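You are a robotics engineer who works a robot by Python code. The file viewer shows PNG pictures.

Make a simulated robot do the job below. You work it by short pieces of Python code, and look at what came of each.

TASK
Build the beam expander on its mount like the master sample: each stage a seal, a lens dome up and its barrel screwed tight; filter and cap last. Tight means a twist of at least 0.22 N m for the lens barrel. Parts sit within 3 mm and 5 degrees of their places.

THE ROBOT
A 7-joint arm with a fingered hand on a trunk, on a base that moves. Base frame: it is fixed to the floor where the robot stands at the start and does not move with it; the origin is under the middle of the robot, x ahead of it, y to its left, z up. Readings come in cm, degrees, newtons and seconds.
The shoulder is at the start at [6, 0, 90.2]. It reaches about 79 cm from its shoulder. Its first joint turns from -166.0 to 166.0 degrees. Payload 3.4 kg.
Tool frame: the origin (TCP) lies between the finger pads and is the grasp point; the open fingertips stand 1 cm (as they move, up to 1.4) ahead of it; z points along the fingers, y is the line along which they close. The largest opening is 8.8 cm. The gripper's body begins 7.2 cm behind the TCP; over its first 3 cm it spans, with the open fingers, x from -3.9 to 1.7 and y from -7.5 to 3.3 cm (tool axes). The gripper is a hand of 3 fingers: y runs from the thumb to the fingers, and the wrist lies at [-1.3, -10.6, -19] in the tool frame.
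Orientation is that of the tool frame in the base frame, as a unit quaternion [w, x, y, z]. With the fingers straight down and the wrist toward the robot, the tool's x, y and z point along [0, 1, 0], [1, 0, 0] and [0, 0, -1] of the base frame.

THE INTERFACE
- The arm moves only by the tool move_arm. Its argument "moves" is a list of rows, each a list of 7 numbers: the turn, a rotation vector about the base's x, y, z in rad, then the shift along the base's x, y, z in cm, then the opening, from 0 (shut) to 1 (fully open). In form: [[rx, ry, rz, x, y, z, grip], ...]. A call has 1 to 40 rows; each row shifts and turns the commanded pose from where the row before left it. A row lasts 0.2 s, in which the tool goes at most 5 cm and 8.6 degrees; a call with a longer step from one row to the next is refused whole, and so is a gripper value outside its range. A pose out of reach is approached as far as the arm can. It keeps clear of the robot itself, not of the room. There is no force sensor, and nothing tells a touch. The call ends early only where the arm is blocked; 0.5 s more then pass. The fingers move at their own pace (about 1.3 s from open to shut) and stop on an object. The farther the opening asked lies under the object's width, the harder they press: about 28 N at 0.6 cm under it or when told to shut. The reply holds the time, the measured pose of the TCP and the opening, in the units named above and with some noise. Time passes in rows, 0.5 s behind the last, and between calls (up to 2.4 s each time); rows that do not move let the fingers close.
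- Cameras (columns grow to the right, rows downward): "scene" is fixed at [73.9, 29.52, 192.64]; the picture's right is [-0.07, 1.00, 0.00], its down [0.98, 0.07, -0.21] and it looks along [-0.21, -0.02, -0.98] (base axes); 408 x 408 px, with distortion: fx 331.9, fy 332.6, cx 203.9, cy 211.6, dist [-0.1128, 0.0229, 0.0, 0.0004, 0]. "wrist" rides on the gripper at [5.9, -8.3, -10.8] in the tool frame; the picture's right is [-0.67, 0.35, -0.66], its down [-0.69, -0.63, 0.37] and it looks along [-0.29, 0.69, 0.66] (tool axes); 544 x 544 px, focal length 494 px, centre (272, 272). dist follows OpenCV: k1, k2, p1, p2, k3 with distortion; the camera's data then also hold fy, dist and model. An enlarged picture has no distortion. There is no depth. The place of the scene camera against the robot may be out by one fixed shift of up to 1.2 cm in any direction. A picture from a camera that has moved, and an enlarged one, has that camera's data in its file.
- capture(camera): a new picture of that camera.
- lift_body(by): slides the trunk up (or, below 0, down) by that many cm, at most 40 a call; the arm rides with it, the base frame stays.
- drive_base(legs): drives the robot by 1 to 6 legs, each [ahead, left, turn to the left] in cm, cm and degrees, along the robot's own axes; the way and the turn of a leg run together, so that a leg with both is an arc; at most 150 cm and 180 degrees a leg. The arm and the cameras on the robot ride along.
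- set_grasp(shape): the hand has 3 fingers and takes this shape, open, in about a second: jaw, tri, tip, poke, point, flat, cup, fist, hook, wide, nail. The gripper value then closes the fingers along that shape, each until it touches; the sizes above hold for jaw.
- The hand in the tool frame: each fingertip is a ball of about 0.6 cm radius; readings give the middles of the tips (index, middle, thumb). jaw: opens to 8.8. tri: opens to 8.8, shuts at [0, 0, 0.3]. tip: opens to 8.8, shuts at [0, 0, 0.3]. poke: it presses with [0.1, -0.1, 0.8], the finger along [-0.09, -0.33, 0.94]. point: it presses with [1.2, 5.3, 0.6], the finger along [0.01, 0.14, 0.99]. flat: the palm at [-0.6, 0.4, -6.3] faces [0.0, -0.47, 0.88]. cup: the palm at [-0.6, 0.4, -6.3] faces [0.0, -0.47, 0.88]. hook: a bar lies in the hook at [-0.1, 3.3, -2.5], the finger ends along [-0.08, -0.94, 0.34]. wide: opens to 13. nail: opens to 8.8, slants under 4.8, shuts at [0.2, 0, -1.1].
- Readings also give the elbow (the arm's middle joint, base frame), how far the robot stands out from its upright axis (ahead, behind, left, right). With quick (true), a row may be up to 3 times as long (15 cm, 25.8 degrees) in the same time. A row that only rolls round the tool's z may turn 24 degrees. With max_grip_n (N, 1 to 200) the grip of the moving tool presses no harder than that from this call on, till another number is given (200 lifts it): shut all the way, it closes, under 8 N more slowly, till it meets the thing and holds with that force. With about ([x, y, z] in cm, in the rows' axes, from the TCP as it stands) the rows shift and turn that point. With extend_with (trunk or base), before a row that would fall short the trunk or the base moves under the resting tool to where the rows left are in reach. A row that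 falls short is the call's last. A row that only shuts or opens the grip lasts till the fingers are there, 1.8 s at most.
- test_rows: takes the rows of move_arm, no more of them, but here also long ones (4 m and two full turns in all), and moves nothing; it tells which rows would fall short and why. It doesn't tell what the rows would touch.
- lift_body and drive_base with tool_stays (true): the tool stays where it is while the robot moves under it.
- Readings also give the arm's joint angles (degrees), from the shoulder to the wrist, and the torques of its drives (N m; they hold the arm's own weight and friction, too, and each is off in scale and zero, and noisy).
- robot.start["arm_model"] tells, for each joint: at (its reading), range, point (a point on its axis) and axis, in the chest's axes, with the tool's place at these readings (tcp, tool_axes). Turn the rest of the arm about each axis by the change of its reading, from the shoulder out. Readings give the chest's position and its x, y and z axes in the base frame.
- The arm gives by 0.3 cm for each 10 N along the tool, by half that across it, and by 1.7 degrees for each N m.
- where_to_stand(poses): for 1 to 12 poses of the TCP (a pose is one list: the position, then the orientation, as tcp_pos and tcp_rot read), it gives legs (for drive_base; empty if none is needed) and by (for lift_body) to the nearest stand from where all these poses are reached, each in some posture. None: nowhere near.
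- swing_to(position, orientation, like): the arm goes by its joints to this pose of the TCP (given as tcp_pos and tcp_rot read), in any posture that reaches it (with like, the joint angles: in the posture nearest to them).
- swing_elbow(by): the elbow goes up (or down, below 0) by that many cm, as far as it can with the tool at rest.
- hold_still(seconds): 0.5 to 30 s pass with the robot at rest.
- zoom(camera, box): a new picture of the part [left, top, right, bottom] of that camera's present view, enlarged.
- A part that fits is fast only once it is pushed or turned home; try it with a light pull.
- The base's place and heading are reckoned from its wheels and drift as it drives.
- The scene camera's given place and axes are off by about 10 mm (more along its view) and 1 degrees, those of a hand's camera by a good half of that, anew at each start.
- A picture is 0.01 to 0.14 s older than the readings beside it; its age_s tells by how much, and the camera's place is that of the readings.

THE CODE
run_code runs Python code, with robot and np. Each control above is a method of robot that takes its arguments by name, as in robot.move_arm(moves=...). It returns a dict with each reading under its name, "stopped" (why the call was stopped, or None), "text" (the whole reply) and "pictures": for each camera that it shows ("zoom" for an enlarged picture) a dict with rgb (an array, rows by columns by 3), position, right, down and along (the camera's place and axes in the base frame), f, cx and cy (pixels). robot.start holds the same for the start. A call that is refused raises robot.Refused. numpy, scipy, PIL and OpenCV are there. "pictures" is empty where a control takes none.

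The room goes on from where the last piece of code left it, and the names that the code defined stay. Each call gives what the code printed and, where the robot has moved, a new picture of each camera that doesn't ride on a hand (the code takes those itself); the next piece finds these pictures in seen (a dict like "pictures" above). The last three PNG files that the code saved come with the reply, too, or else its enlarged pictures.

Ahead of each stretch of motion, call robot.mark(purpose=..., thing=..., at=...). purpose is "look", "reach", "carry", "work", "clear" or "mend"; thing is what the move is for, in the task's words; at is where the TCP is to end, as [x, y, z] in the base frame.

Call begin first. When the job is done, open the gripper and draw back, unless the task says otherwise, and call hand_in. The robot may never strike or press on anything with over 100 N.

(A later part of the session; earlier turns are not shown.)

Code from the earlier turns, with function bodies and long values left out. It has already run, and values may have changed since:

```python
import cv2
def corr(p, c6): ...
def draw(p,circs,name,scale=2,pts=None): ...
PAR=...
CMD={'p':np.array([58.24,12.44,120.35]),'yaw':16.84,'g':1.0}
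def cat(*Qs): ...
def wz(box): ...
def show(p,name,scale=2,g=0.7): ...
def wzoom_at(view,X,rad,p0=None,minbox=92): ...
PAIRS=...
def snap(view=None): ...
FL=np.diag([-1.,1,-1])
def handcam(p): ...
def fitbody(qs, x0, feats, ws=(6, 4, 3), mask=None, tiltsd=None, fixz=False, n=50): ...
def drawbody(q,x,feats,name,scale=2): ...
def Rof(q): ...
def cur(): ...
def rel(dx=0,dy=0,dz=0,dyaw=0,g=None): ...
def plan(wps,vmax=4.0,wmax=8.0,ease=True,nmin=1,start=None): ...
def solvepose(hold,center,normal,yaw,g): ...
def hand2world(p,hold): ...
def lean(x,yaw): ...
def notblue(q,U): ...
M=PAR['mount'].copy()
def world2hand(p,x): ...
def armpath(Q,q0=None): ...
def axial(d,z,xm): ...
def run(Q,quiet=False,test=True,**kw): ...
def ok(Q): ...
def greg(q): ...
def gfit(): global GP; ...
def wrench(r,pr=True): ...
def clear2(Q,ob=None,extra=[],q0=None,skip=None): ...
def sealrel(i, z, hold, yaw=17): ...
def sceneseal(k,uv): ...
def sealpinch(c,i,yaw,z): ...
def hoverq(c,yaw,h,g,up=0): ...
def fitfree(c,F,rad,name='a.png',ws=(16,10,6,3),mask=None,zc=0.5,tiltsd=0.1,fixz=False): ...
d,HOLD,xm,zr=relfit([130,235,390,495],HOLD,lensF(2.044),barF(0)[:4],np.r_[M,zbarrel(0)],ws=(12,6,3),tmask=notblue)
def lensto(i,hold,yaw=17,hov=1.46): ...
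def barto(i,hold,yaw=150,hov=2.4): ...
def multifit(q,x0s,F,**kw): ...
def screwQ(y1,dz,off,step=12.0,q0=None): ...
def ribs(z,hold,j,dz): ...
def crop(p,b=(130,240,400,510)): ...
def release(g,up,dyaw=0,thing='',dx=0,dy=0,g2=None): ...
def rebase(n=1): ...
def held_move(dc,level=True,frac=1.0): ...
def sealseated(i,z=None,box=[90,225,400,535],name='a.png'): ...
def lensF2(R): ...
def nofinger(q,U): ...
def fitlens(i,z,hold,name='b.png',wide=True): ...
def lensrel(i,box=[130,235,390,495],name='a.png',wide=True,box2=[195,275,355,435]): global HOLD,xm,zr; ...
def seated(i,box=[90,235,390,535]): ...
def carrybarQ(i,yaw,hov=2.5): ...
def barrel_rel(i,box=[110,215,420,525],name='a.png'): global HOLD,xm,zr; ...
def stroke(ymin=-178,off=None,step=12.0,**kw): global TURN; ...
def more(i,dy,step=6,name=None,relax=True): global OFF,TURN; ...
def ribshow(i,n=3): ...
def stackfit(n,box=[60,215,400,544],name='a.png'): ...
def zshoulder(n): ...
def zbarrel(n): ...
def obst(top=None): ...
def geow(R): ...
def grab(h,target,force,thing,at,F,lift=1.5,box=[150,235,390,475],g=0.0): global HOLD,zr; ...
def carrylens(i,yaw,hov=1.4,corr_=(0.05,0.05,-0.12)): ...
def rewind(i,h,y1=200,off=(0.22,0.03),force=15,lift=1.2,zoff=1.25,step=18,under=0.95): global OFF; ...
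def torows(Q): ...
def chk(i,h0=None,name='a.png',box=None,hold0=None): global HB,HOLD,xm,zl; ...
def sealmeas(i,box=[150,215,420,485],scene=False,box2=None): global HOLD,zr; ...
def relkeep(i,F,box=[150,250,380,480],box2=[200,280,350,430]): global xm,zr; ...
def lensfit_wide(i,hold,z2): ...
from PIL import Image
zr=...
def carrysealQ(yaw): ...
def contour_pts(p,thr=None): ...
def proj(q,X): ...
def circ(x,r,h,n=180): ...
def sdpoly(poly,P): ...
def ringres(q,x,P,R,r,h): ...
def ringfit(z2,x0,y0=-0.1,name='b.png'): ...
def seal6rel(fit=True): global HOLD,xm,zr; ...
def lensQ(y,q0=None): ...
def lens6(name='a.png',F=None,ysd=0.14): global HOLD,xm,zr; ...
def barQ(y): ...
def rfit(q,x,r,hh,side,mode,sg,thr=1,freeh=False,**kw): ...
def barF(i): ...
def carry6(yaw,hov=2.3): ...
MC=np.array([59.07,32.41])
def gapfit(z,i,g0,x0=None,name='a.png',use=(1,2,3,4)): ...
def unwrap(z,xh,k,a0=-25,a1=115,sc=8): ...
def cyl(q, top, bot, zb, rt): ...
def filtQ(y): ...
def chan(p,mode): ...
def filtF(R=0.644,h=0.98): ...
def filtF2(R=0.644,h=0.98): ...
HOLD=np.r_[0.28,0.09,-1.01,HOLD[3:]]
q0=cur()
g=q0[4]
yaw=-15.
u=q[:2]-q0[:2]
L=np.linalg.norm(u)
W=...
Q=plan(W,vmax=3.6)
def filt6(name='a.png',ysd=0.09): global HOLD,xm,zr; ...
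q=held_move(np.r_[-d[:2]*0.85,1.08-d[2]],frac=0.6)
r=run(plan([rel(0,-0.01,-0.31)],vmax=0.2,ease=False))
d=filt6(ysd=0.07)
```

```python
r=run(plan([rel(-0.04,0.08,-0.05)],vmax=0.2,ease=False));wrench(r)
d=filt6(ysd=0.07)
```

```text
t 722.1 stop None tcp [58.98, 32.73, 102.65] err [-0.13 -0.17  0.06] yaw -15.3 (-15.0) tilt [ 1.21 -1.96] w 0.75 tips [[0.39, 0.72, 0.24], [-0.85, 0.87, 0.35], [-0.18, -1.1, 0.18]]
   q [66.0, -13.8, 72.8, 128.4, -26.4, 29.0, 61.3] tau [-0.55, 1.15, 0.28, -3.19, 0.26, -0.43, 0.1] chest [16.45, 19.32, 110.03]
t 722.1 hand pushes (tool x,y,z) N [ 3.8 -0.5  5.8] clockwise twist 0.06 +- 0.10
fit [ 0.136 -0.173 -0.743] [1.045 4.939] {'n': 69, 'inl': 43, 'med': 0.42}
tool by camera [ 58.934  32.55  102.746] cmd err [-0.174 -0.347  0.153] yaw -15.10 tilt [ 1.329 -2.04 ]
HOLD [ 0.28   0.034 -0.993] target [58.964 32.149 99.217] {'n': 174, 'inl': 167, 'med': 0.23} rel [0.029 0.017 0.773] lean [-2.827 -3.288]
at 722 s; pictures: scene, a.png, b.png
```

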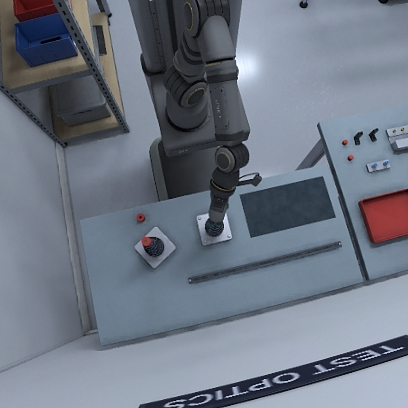

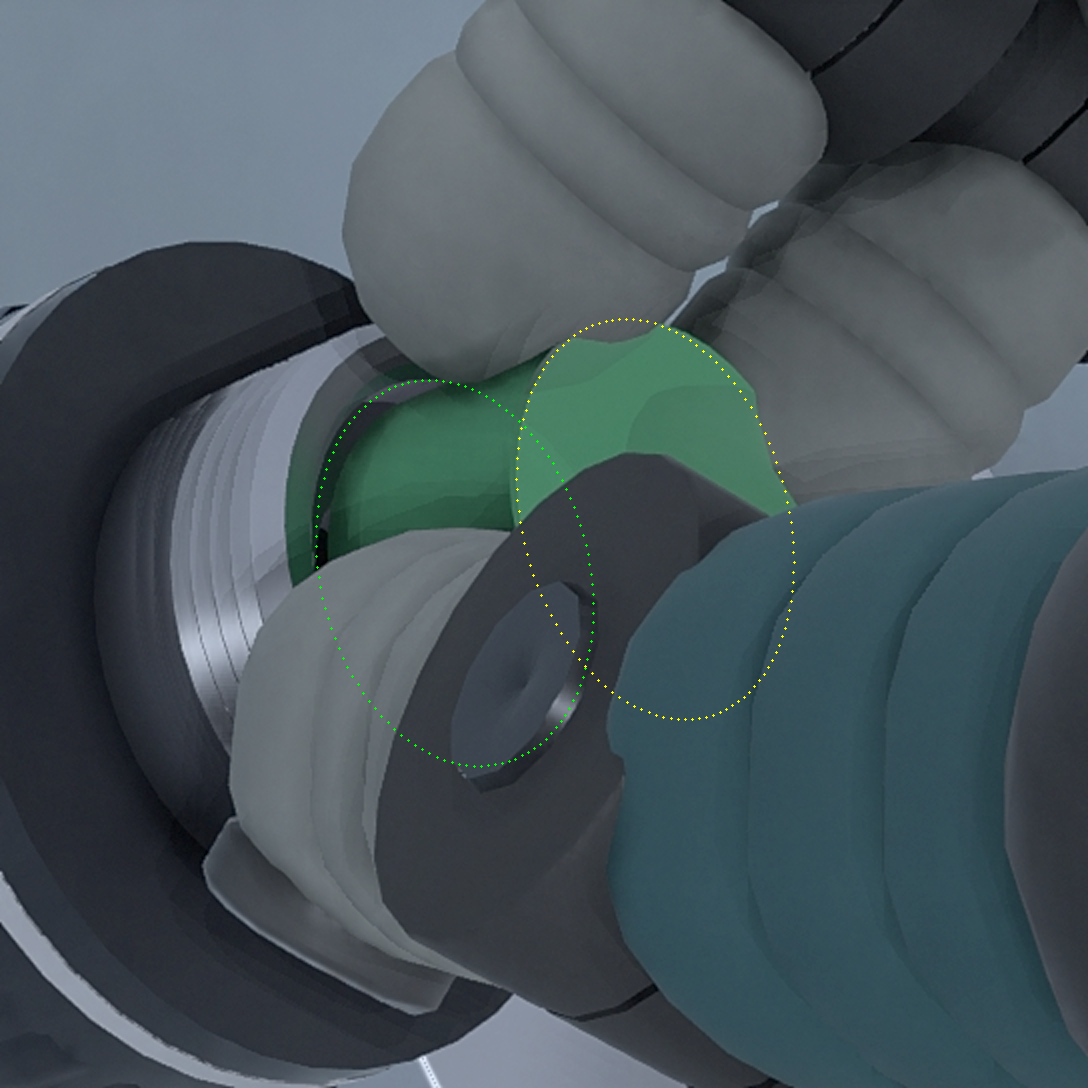

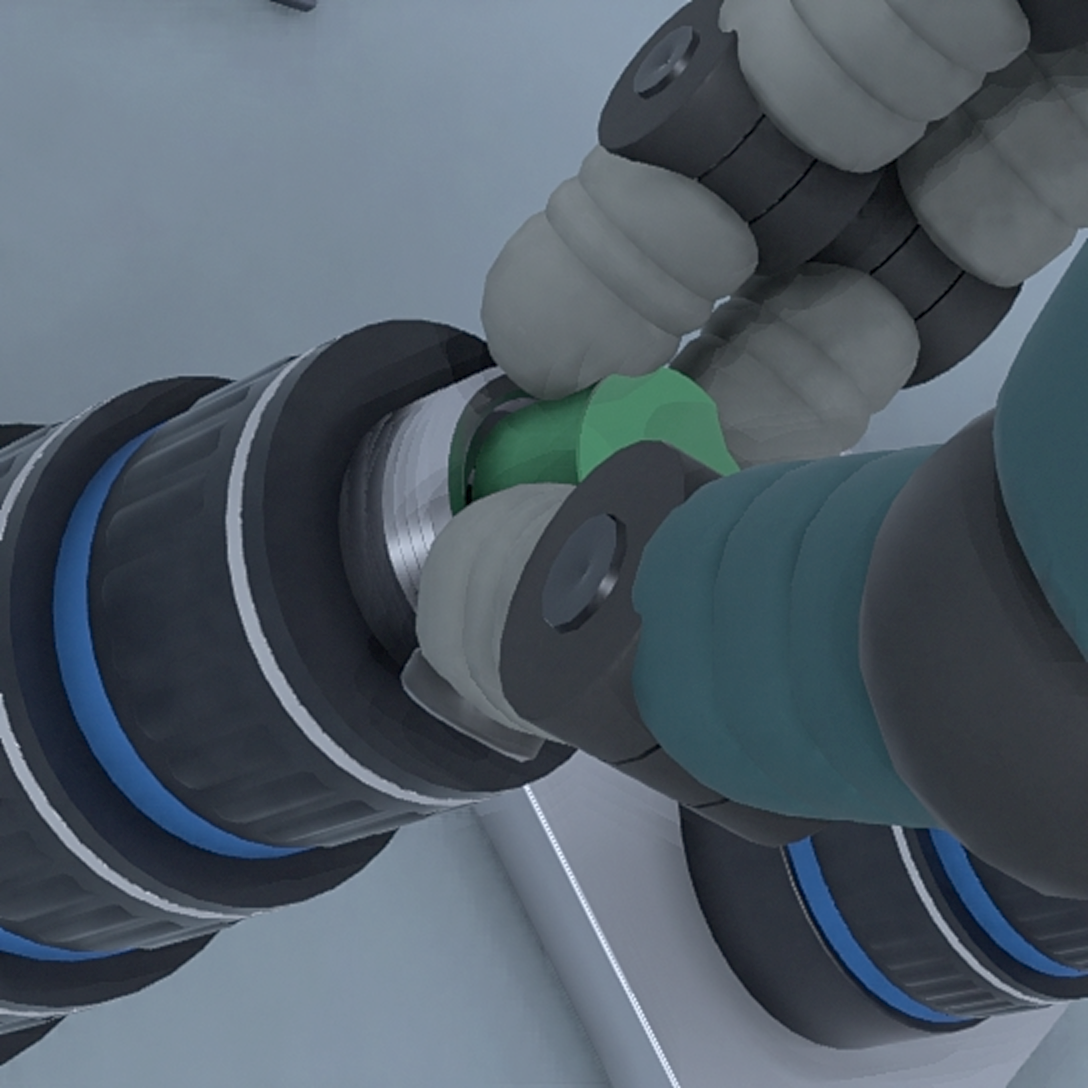

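```python
z2=wz([230,310,310,390]);qw=corr(z2,PAR['cw']);zs_=xm[2]+1.773
im=cv2.resize(np.asarray(z2['rgb']).astype(np.uint8),None,fx=2,fy=2,interpolation=cv2.INTER_CUBIC);im=(255*(im/255.)**0.6).astype(np.uint8)
for (r_,h_),col in zip([(0.644,0.8+0.06),(0.644,0.8+0.98),(0.68,0.85),(0.74,0.9)],[(255,255,0),(255,255,0),(255,0,0),(255,0,255)]):
    a=np.linspace(0,2*np.pi,90);uv=proj(qw,np.c_[xm[0]+r_*np.cos(a),xm[1]+r_*np.sin(a),np.full(90,zs_+h_)])*2
    for u in uv: cv2.circle(im,(int(u[0]),int(u[1])),1,col,-1)
Image.fromarray(im).save('a.png')
```

```text
at 722 s; pictures: a.png
```

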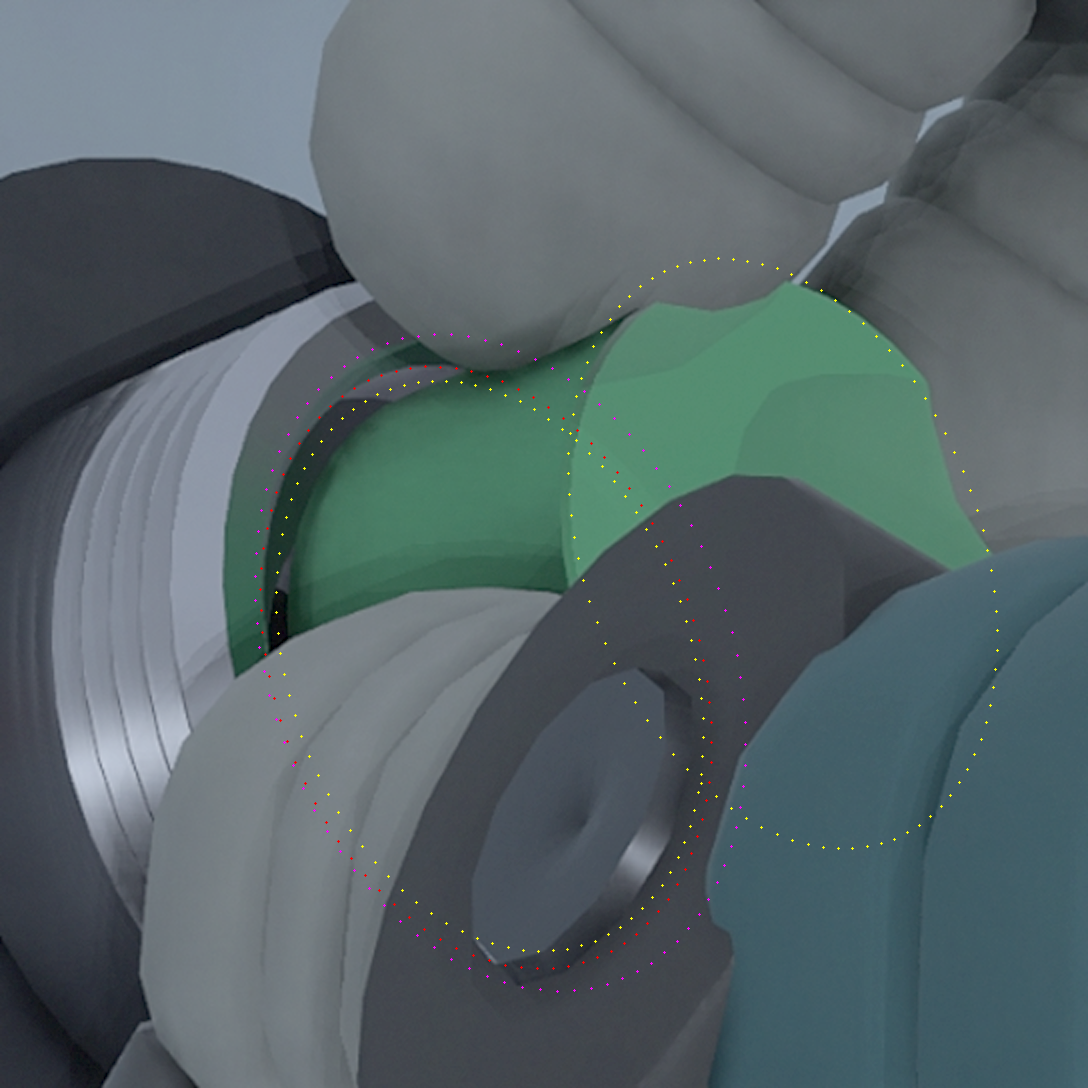

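```python
q0=cur();qo=rel(0,0,0.08,g=0.28);q1=qo.copy();q1[2]+=2.6;q1[4]=0.43;q1[5:]=0;qm=qo.copy();qm[2]+=1.3;qm[4]=0.32
robot.mark(purpose='clear',thing='filter',at=list(map(float,q1[:3])))
r=run(cat(np.array([q0,qo,qo]),plan([qm,q1],vmax=1.3,start=qo)))
snap();z=wz([130,280,350,500]);qw=corr(z,PAR['cw'])
xb,info=multifit(qw,[np.r_[M,zbarrel(5)+dz,0,0] for dz in(0,-0.12,0.12)],barF(5)[:4],ws=(12,6,3),tiltsd=0.1,mask=notblue);print(xb[:3],info)
xl,i2=multifit(qw,[np.r_[xb[:3]+[0,0,1.773+0.6+dz],0,0] for dz in (0,0.1)],[(0.644,0.98,'far','green',-1,1.2,dict(span=85)),filtF2()[2]],ws=(6,4,3),tiltsd=3)
print('filter',xl[:3]-xb[:3]-[0,0,1.773],np.degrees(xl[3:]),i2);axial(xl[:3]-xb[:3]-[0,0,1.773],z,xl)
draw(qw,[(xb[:2],0.644,xb[2]+1.773+0.6+0.98)],'a.png')
```

```text
t 724.5 stop None tcp [58.84, 32.89, 105.09] err [-0.27 -0.01 -0.18] yaw -15.0 (-15.0) tilt [-0.39  0.13] w 3.72 tips [[0.51, 2.47, 0.31], [-0.91, 2.45, 0.31], [-0.09, -2.58, 0.22]]
   q [55.6, -13.9, 60.4, 125.4, -18.2, 33.5, 51.7] tau [-0.06, -0.39, -1.57, -4.8, -0.13, -0.11, -0.04] chest [16.69, 19.34, 110.02]
tool by camera [ 58.964  32.824 105.069] cmd err [-0.144 -0.073 -0.204] yaw -14.93 tilt [-0.36   0.117]
[59.096 32.262 99.07 ] {'n': 121, 'inl': 120, 'med': 0.24}
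filter [-0.051  0.07   0.681] [1.53  0.164] {'n': 97, 'inl': 92, 'med': 0.2}
on axis: height 0.570, side 0.006
at 724 s; pictures: scene, a.png
```

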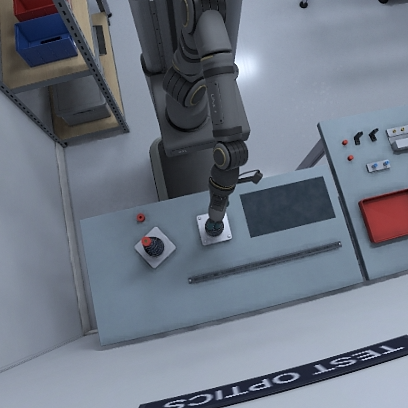

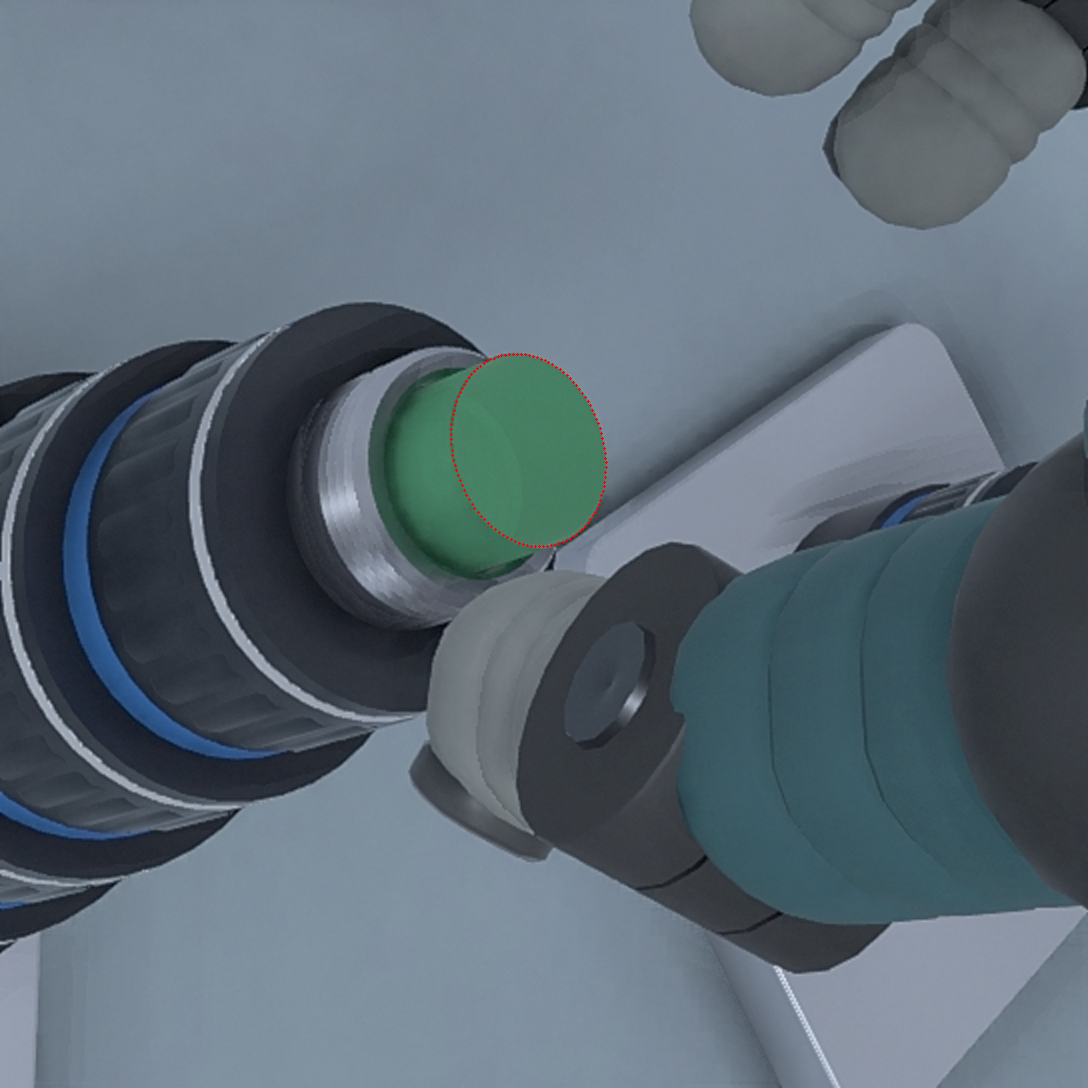

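```python
LENSON=1;X=np.r_[66.94,13.5,102.0];cand=[]
for j,(rd,p) in enumerate(PAIRS):
    try:
        q=corr(p,PAR['cw']);d=X-q['position'];dep=d@q['along']
        if dep<=0: continue
        u=proj(q,X)
        if 20<u[0]<524 and 20<u[1]<524: cand.append((round(float(np.linalg.norm(d)),1),j,u.round(0),round(float(np.degrees(np.arcsin(d[2]/np.linalg.norm(d))))),rd.get('time')))
    except Exception as e: pass
cand.sort(key=lambda a:a[0]);print(len(cand));
for a in cand[:40]:print(a)
tiles=[]
for dist,j,u,el,t in cand[:24]:
    im=np.asarray(PAIRS[j][1]['rgb']).astype(np.uint8);hw=int(494*3.2/dist)
    tl=cv2.getRectSubPix(im,(2*hw,2*hw),(float(u[0]),float(u[1])));tl=cv2.resize(tl,(180,180),interpolation=cv2.INTER_CUBIC);cv2.putText(tl,str(j),(2,14),0,0.5,(255,255,0));tiles.append(tl)
while len(tiles)%6: tiles.append(np.zeros((180,180,3),np.uint8))
Image.fromarray(np.vstack([np.hstack(tiles[k:k+6]) for k in range(0,len(tiles),6)])).save('a.png')
```

```text
7
(31.1, 225, array([452., 108.]), -16, 700.0)
(32.6, 236, array([521., 367.]), -18, 721.4)
(32.6, 237, array([518., 368.]), -18, 722.1)
(32.8, 235, array([520., 371.]), -18, 720.5)
(33.0, 234, array([503., 372.]), -19, 719.1)
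(33.4, 238, array([499., 377.]), -23, 724.5)
(34.0, 1, array([150., 337.]), -57, None)
at 724 s; pictures: a.png
```

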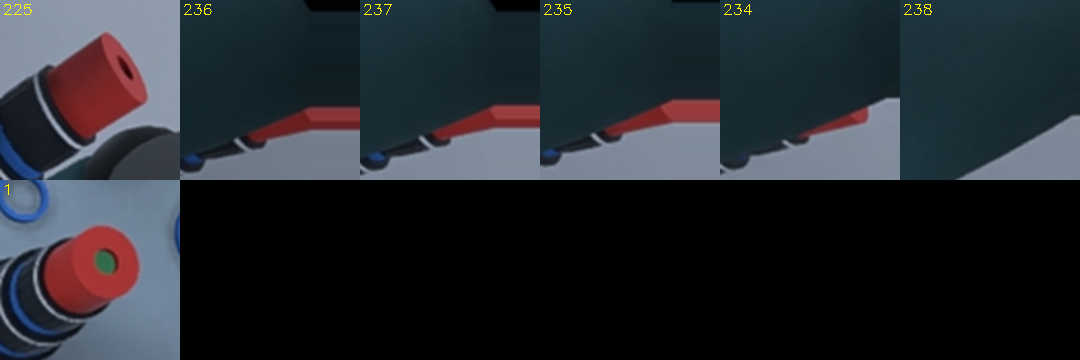

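```python
p=PAIRS[225][1];q=corr(p,PAR['cw'])
x0,y0,w,S=395,60,110,10
def crop(q,x0,y0,w,S):
    im=np.asarray(q['rgb']).astype(np.uint8)[y0:y0+w,x0:x0+w];im=cv2.resize(im,None,fx=S/2,fy=S/2,interpolation=cv2.INTER_CUBIC)
    c=dict(q);c['rgb']=im;c['f']=q['f']*S/2;c['cx']=(q['cx']-x0)*S/2;c['cy']=(q['cy']-y0)*S/2
    if 'fy' in c:c['fy']=c['f']
    return c
qc2=crop(q,x0,y0,w,S)
xb,info=multifit(qc2,[np.r_[66.94+dx,13.5+dy,zbarrel(5)+dz,0,0] for dz in(0,-0.15,0.15) for dx in (0,0.3,-0.3) for dy in (0,)],barF(5)[:4],ws=(16,10,6,3),tiltsd=0.1,mask=notblue);print(xb[:3],info)
f1=rfit(qc2,xb,1.25,3.85,'far','red',-1,thr=0.5,freeh=True,span=80)
f2=rfit(qc2,xb,1.25,1.8,'near','red',-1,thr=0.5,freeh=True,span=70)
f3=rfit(qc2,xb,1.25,3.85,'near','gray',0,thr=0.3,freeh=True,span=70)
draw(qc2,[(xb[:2],f[0],xb[2]+f[1]) for f in barF(5)[:4]+[f1,f2,f3]],'a.png')
```

```text
[66.949 13.118 99.384] {'n': 133, 'inl': 70, 'med': 0.66}
r 1.250 h 3.850 n 0 inl 0
r 1.198 h 1.724 n 43 inl 28
r 1.281 h 3.795 n 23 inl 18
at 724 s; pictures: a.png
```

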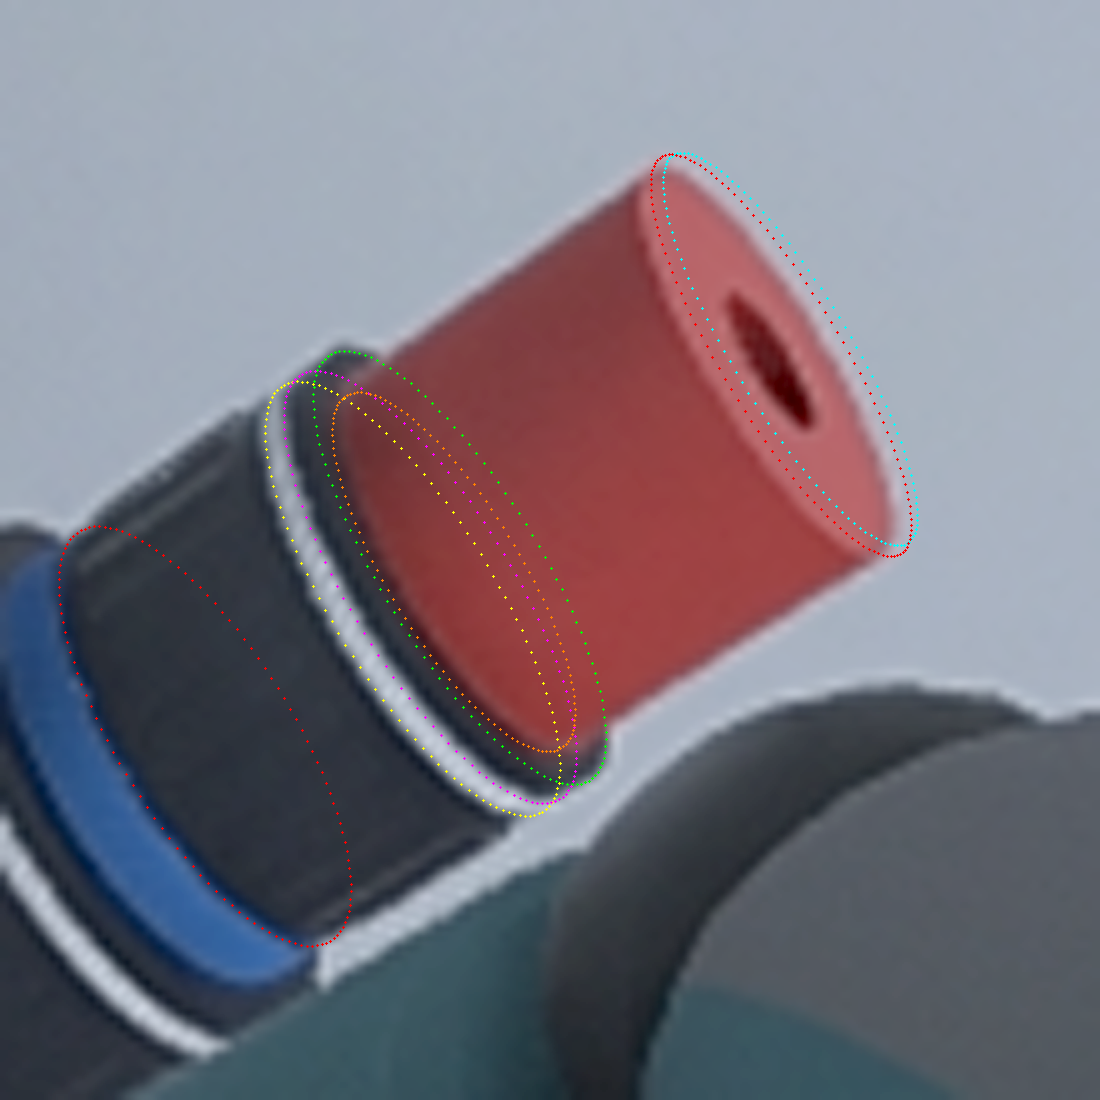

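```python
c=np.r_[57.48,7.82,85.03];R=1.25
def capQ(y):
    q0=cur();q=hoverq(c,y,(0.15,0.03,-1.35),(2*R+1.3)/8.8,2.3);y0=q0[3]
    W=[np.r_[57.3,26.5,q0[2]-0.3,y0+(y-y0)*0.25,q[4],0,0],np.r_[55.8,15,99.0,y0+(y-y0)*0.7,q[4],0,0],np.r_[q[0]-0.3,q[1]+0.8,q[2]+3.2,y,q[4],0,0],q]
    return plan(W,vmax=3.8)
for y in (-40,-30,-15,0,10):
    Q=capQ(y);qg=Q[-1].copy();qg[2]-=2.3;print(y,clear2(cat(Q,np.array([Q[-1],qg])),skip=(2,40)),ok(Q))
```

```text
-40 ('n', 11, 'sample', (4.8, 6, [0, 3.5, -4]), 'stack', (3.8, 0, [0, np.float64(2.4996949243559072), 0.0]), 'forearm', (13.4, 11), 'ikerr', 0.0, array([149., -46., 116., 137., -50., -21.,  97.])) True
-30 ('n', 11, 'sample', (4.6, 6, [0, 3.5, -4]), 'stack', (3.7, 0, [0, np.float64(2.4996938006539824), 0.0]), 'forearm', (14.3, 11), 'ikerr', 0.0, array([147., -55., 111., 138., -53., -36.,  95.])) True
-15 ('n', 11, 'sample', (4.1, 7, [0, 3.5, -4]), 'stack', (3.6, 0, [0, np.float64(2.499692639380457), 0.0]), 'forearm', (15.4, 11), 'ikerr', 0.04, array([  12.,   25.,  -30.,  138.,  138.,   22., -140.])) True
0 ('n', 11, 'sample', (3.5, 11, [0, 3.5, -4]), 'stack', (3.5, 0, [0, np.float64(2.4996921792680746), 0.0]), 'forearm', (16.2, 11), 'ikerr', 0.0, array([  -2.,   35.,  -50.,  135.,  116.,   41., -126.])) True
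10 ('n', 11, 'sample', (3.2, 11, [0, 3.5, -4]), 'stack', (3.4, 0, [0, np.float64(2.49969228091458), 0.0]), 'forearm', (16.5, 11), 'ikerr', 0.0, array([   5.,   34.,  -46.,  132.,  107.,   45., -130.])) True
at 724 s; pictures: scene
```

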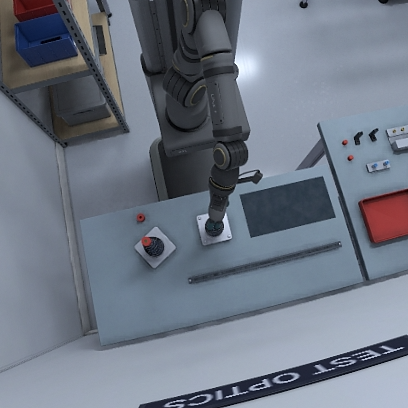

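```python
def capQ(y,f1=0.25,f2=0.7):
    q0=cur();q=hoverq(c,y,(0.15,0.03,-1.35),(2*R+1.3)/8.8,2.3);y0=q0[3]
    W=[np.r_[57.6,26.5,q0[2]-0.3,y0+(y-y0)*f1,q[4],0,0],np.r_[56.0,15,99.0,y0+(y-y0)*f2,q[4],0,0],np.r_[q[0]-0.3,q[1]+0.8,q[2]+3.2,y,q[4],0,0],q]
    return plan(W,vmax=3.8)
for y,f1,f2 in [(-100,.35,.85),(-85,.35,.85),(-70,.35,.85),(-60,.4,.9),(10,.5,1),(25,.4,.9),(40,.4,.9),(60,.4,.9),(80,.35,.85)]:
    Q=capQ(y,f1,f2);qg=Q[-1].copy();qg[2]-=2.3;QQ=cat(Q,np.array([Q[-1],qg]));ap=np.array([a[0] for a in armpath(QQ)])
    print(y,'min q6 %.0f'%np.abs(ap[:,5]).min(),'maxstep %.0f'%np.abs(np.diff(ap,axis=0)).max(),clear2(QQ,skip=(2,40)),ok(Q))
```

```text
-100 min q6 33 maxstep 12 ('n', 15, 'sample', (-1.6, 15, [5.9, -8.3, -10.8]), 'stack', (1.9, 0, [0, np.float64(2.4964421349970847), 0.0]), 'forearm', (5.2, 15), 'ikerr', 0.0, array([146., -60., 116., 116.,  24.,  39.,  80.])) True
-85 min q6 24 maxstep 18 ('n', 13, 'sample', (1.0, 13, [5.9, -8.3, -10.8]), 'stack', (2.3, 0, [0, np.float64(2.49744150948633), 0.0]), 'forearm', (7.6, 13), 'ikerr', 0.0, array([146., -51., 120., 123.,  14.,  24.,  75.])) True
-70 min q6 11 maxstep 25 ('n', 12, 'sample', (3.6, 12, [5.9, -8.3, -10.8]), 'stack', (2.7, 0, [0, np.float64(-2.498391011856196), 0.0]), 'forearm', (9.7, 12), 'ikerr', 0.0, array([150., -43., 124., 129.,  -2.,  11.,  75.])) True
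-60 min q6 3 maxstep 27 ('n', 12, 'sample', (5.3, 12, [5.9, -8.3, -10.8]), 'stack', (2.7, 0, [0, np.float64(-2.4983622192474), 0.0]), 'forearm', (11.1, 12), 'ikerr', 0.0, array([153., -39., 125., 133., -17.,   3.,  79.])) True
10 min q6 20 maxstep 23 ('n', 11, 'sample', (3.2, 11, [0, 3.5, -4]), 'stack', (3.3, 0, [0, np.float64(2.499717796765123), 0.0]), 'forearm', (16.5, 11), 'ikerr', 0.0, array([  12.,   31.,  -40.,  132.,  105.,   41., -132.])) True
25 min q6 24 maxstep 27 ('n', 11, 'sample', (2.9, 11, [0, 3.5, -4]), 'stack', (2.7, 0, [0, np.float64(2.499208718082795), 0.0]), 'forearm', (16.7, 11), 'ikerr', 0.0, array([  20.,   33.,  -35.,  126.,   91.,   47., -135.])) True
40 min q6 24 maxstep 26 ('n', 12, 'sample', (3.0, 12, [0, 3.5, -4]), 'stack', (1.9, 0, [0, np.float64(2.4979908990389563), 0.0]), 'forearm', (16.5, 12), 'ikerr', 0.0, array([  27.,   35.,  -29.,  120.,   78.,   53., -138.])) True
60 min q6 24 maxstep 23 ('n', 14, 'sample', (3.6, 14, [0, 3.5, -4]), 'stack', (1.5, 0, [0, np.float64(2.496609559141832), 0.0]), 'forearm', (15.7, 14), 'ikerr', 0.0, array([  35.,   38.,  -21.,  110.,   62.,   60., -141.])) True
80 min q6 25 maxstep 22 ('n', 16, 'sample', (4.6, 16, [0, 3.5, -4]), 'stack', (1.5, 0, [0, np.float64(2.4960385773676963), 0.0]), 'forearm', (14.3, 16), 'ikerr', 0.0, array([  41.,   42.,  -13.,  100.,   46.,   66., -145.])) True
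at 724 s; pictures: scene
```

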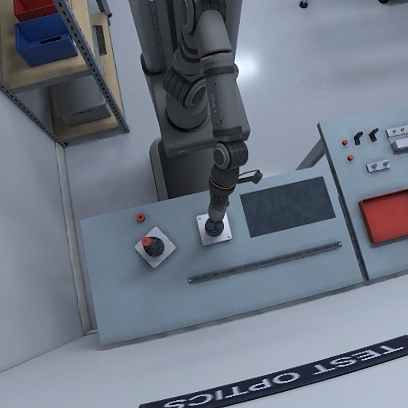

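```python
Q=capQ(28.,0.35,0.85);print(clear2(Q,skip=(2,40)))
robot.mark(purpose='reach',thing='cap',at=[57.4,7.9,86.4])
r=run(Q);print(r['elbow'])
p=snap();z=wzoom_at('wrist',c+[0,0,1.0],2.5,p);qw=corr(z,PAR['cw'])
draw(qw,[(c[:2],1.25,85.03),(c[:2],1.25,86.95)],'a.png')
```

```text
('n', 10, 'sample', (3.2, 10, [0, 3.5, -4]), 'stack', (2.9, 0, [0, np.float64(2.4994492534622927), 0.0]), 'forearm', (17.1, 10), 'ikerr', 0.0, array([  18.,   29.,  -37.,  126.,   84.,   49., -131.]))
t 727.7 stop None tcp [57.27, 7.87, 88.76] err [-0.11 -0.07  0.08] yaw 28.2 (28.0) tilt [-0.43 -0.28] w 3.74 tips [[0.51, 2.47, 0.31], [-0.91, 2.45, 0.31], [-0.09, -2.58, 0.22]]
   q [22.0, 27.3, -33.0, 125.2, 81.5, 46.3, -129.1] tau [-0.1, -7.73, -1.62, -2.58, 0.1, 0.35, 0.03] chest [16.63, 19.29, 109.96]
[36.39, 17.91, 131.75]
tool by camera [57.281  7.714 88.843] cmd err [-0.102 -0.224  0.163] yaw 28.05 tilt [-0.447 -0.282]
at 728 s; pictures: scene, a.png
```

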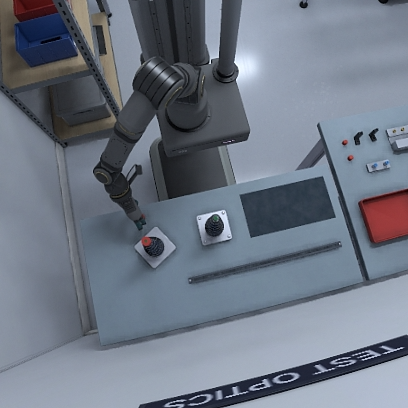

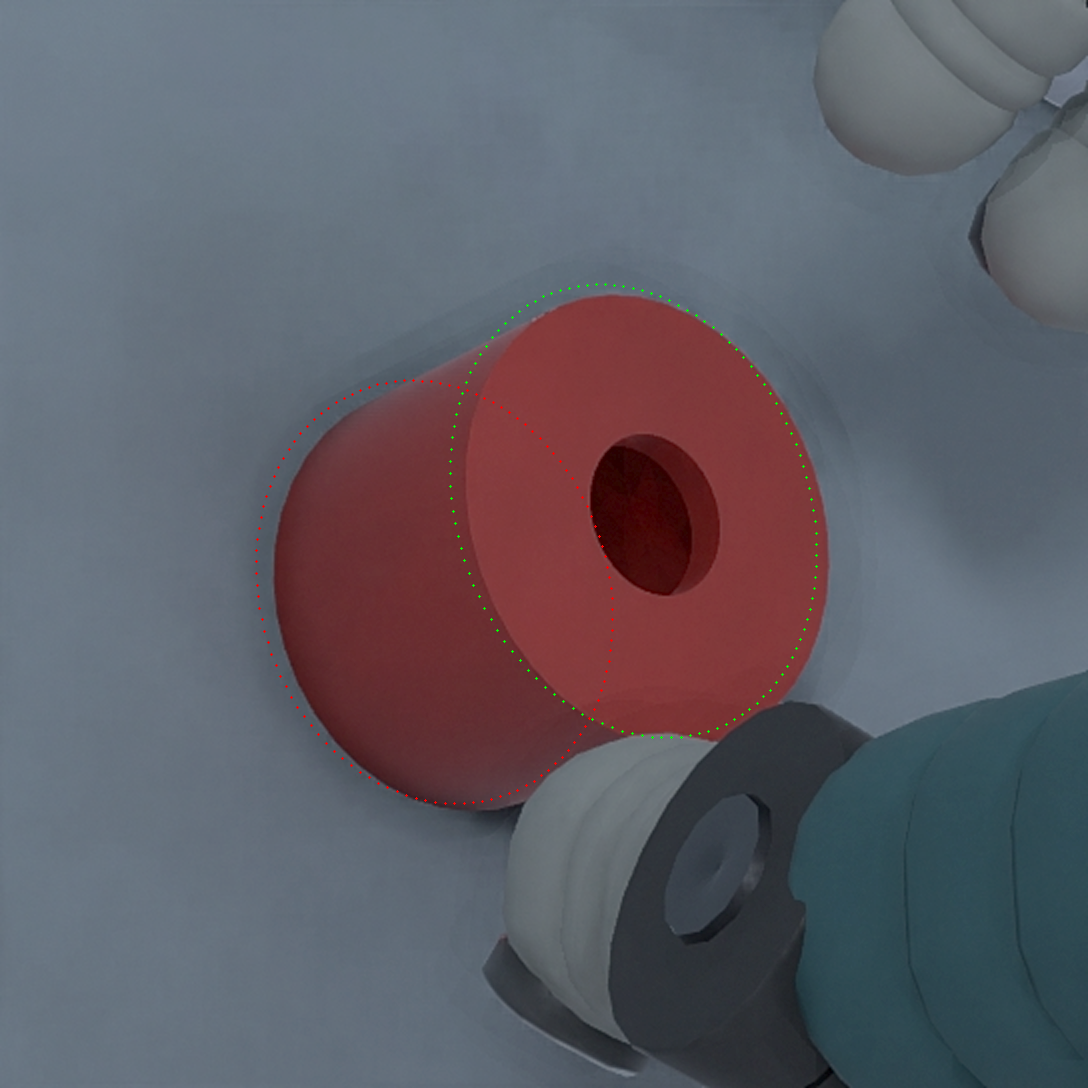

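```python
_chan4=chan
def chan(p,mode):
    a=np.asarray(p['rgb']).astype(float)
    if mode=='r': return a[...,0]
    if mode=='b': return a[...,2]
    return _chan4(p,mode)
def capF(R=1.245,h=1.9,rh=0.445): return [(R,h,'far','g',1,1.2,dict(span=85)),(R,0.01,'near','g',1,1.2,dict(span=85)),(R,h,'near','gray',-1,0.6,dict(span=70)),(rh,h,'all','gray',1,1.0)]
for R_ in (1.235,1.245,1.255):
  for h_ in (1.86,1.9,1.94):
    x,info=fitbody(qw,np.r_[c[:2]+[0.1,-0.05],85.05,0,0],capF(R_,h_)[:3],ws=(12,8,5,3),tiltsd=0.1);print(R_,h_,x[:3],info)
x,info=fitbody(qw,np.r_[c[:2]+[0.1,-0.05],85.05,0,0],capF()[:3],ws=(12,8,5,3),tiltsd=0.1)
f1=rfit(qw,x,1.245,1.9,'far','g',1,freeh=True,span=100);f2=rfit(qw,x,0.445,1.9,'all','gray',1,freeh=True);f3=rfit(qw,x,0.445,1.65,'far','gray',1,freeh=True,span=55)
draw(qw,[(x[:2],f[0],x[2]+f[1]) for f in capF()],'a.png');print(world2hand(z,x))
```

```text
1.235 1.86 [57.413  7.75  85.226] {'n': 133, 'inl': 129, 'med': 0.24}
1.235 1.9 [57.474  7.746 85.127] {'n': 132, 'inl': 131, 'med': 0.23}
1.235 1.94 [57.518  7.743 85.044] {'n': 134, 'inl': 114, 'med': 0.4}
1.245 1.86 [57.476  7.743 85.15 ] {'n': 133, 'inl': 129, 'med': 0.25}
1.245 1.9 [57.534  7.74  85.053] {'n': 131, 'inl': 129, 'med': 0.04}
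1.245 1.94 [57.591  7.735 84.958] {'n': 132, 'inl': 131, 'med': 0.25}
1.255 1.86 [57.546  7.735 85.068] {'n': 133, 'inl': 113, 'med': 0.45}
1.255 1.9 [57.594  7.732 84.979] {'n': 132, 'inl': 129, 'med': 0.22}
1.255 1.94 [57.656  7.728 84.88 ] {'n': 132, 'inl': 131, 'med': 0.23}
r 1.244 h 1.902 n 44 inl 44
r 0.445 h 1.905 n 50 inl 50
r 0.449 h 1.652 n 50 inl 50
[ 0.045  0.18  -3.784  0.009  0.001]
at 728 s; pictures: a.png
```

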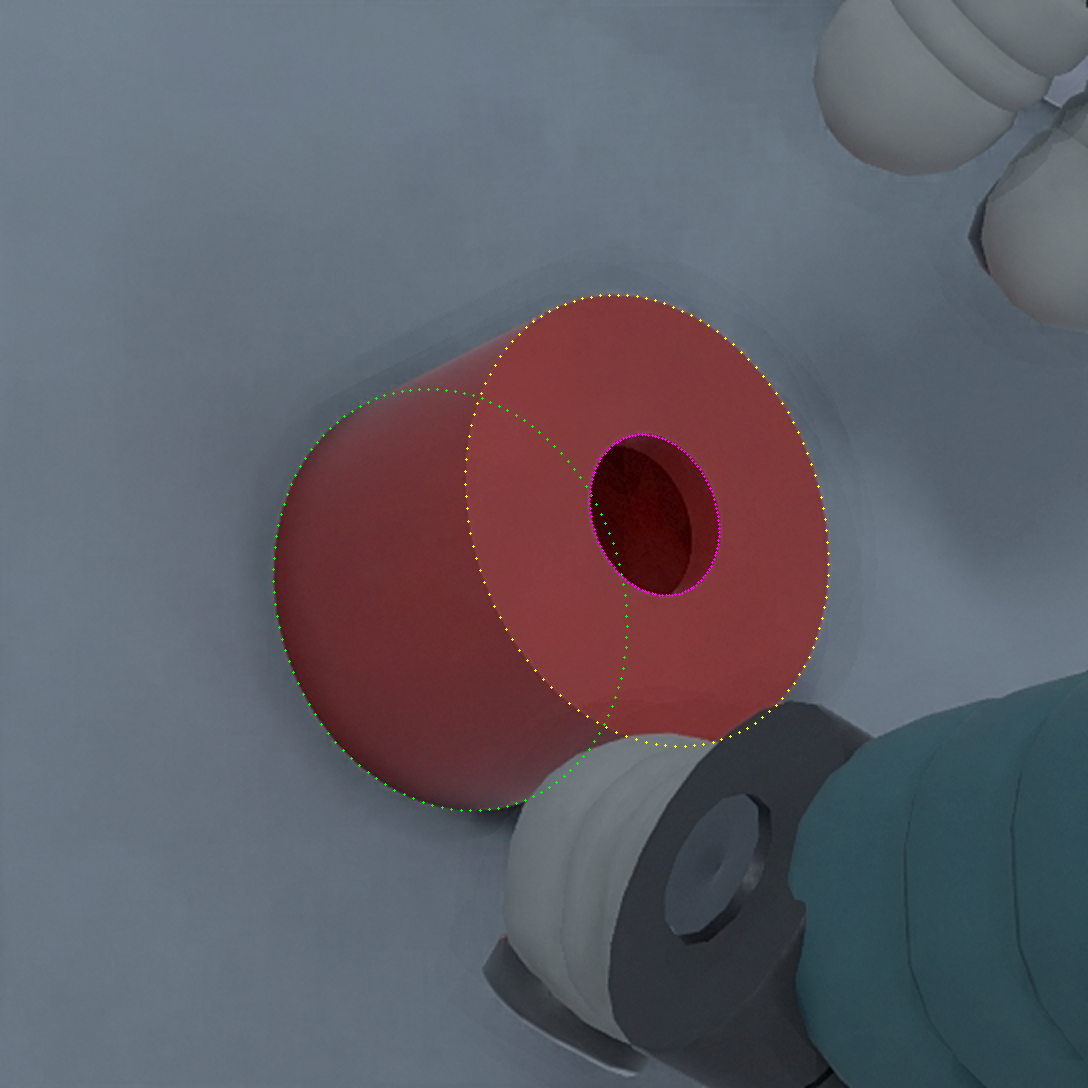

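```python
h=world2hand(z,x)
grab(h,(0.15,0.05,-1.5),13,'cap',[M[0],M[1],zshoulder(6)+1.5],capF(),lift=2.0,box=[180,265,370,455],g=(geow(1.245)-0.9)/8.8)
```

```text
[57.448  8.092 86.396 28.     0.432  0.     0.   ]
t 730.2 stop None tcp [57.33, 7.97, 86.38] err [-0.12 -0.12 -0.02] yaw 28.2 (28.0) tilt [-0.43 -0.28] w 1.97 tips [[0.49, 1.42, 0.3], [-1.02, 1.62, 0.29], [-0.04, -1.5, 0.19]]
   q [23.7, 31.9, -30.5, 124.8, 87.1, 46.0, -134.5] tau [0.41, -8.11, -1.64, -2.38, 0.12, 0.4, 0.0] chest [16.64, 19.29, 109.96]
t 731.1 stop None tcp [57.41, 7.96, 88.39] err [-0.04 -0.13 -0.01] yaw 28.2 (28.0) tilt [-0.43 -0.28] w 1.92 tips [[0.49, 1.42, 0.3], [-1.02, 1.62, 0.29], [-0.04, -1.5, 0.19]]
   q [22.5, 28.1, -32.1, 125.1, 82.5, 45.9, -130.1] tau [0.14, -7.93, -1.8, -2.96, 0.13, 0.48, 0.04] chest [16.63, 19.29, 109.96]
tool by camera [57.428  8.016 88.27 ] cmd err [-0.02  -0.076 -0.126] yaw 28.10 tilt [-0.416 -0.316]
held [-0.035 -0.26  -0.832] [12.665 -1.789] {'n': 70, 'inl': 51, 'med': 0.47}
at 731 s; pictures: scene, a.png
```

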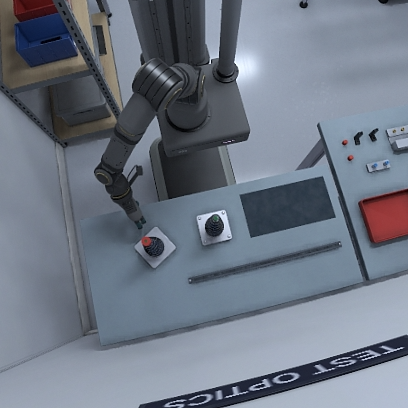

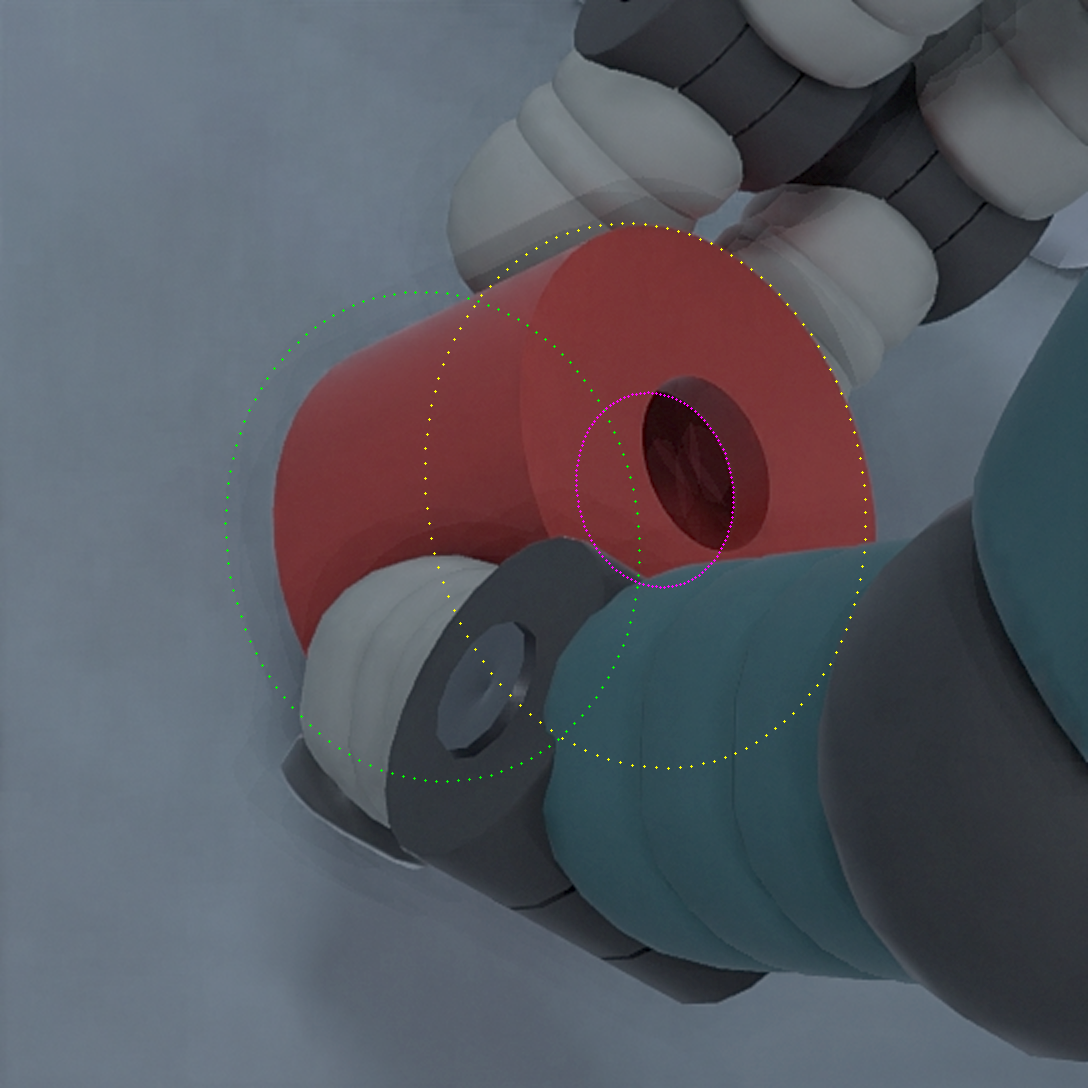

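```python
def capF2(R=1.245,h=1.9,rh=0.445): return [(R,h,'far','red',-1,1.2,dict(span=85)),(R,0.01,'near','red',-1,1.2,dict(span=85)),(R,h,'near','gray',0,0.6,dict(span=70)),(rh,h,'all','gray',1,1.0),(0.449,1.652,'far','gray',1,0.8,dict(span=55))]
def capfit(x0,name='a.png',wide=True):
    z2=wz([180,265,370,455]);hq=handcam(z2)
    offs=[(a,0,b) for a in (0,0.15,0.3) for b in (0,0.12,0.25)] if wide else [(0,0,0),(0,0,0.1),(0,0,0.2),(0.08,0,0.05)]
    x,info=multifit(hq,[np.array(x0)+np.r_[o,0,0] for o in offs],capF2(),ws=(12,8,5,3),tiltsd=4)
    F=capF();x,info=fitbody(hq,x,[(1.245,1.9,'far','g',1,1.2,dict(span=85)),F[1],capF2()[2],F[3],capF2()[4]],ws=(3,2),tiltsd=4)
    print('held',x[:3],np.degrees(x[3:]),info);drawbody(hq,x,capF2(),name);return x
HOLD=capfit(np.r_[0.15,0.1,-1.45,0,0])
```

```text
held [ 0.398  0.055 -1.345] [-1.111  0.559] {'n': 187, 'inl': 185, 'med': 0.02}
at 731 s; pictures: a.png
```

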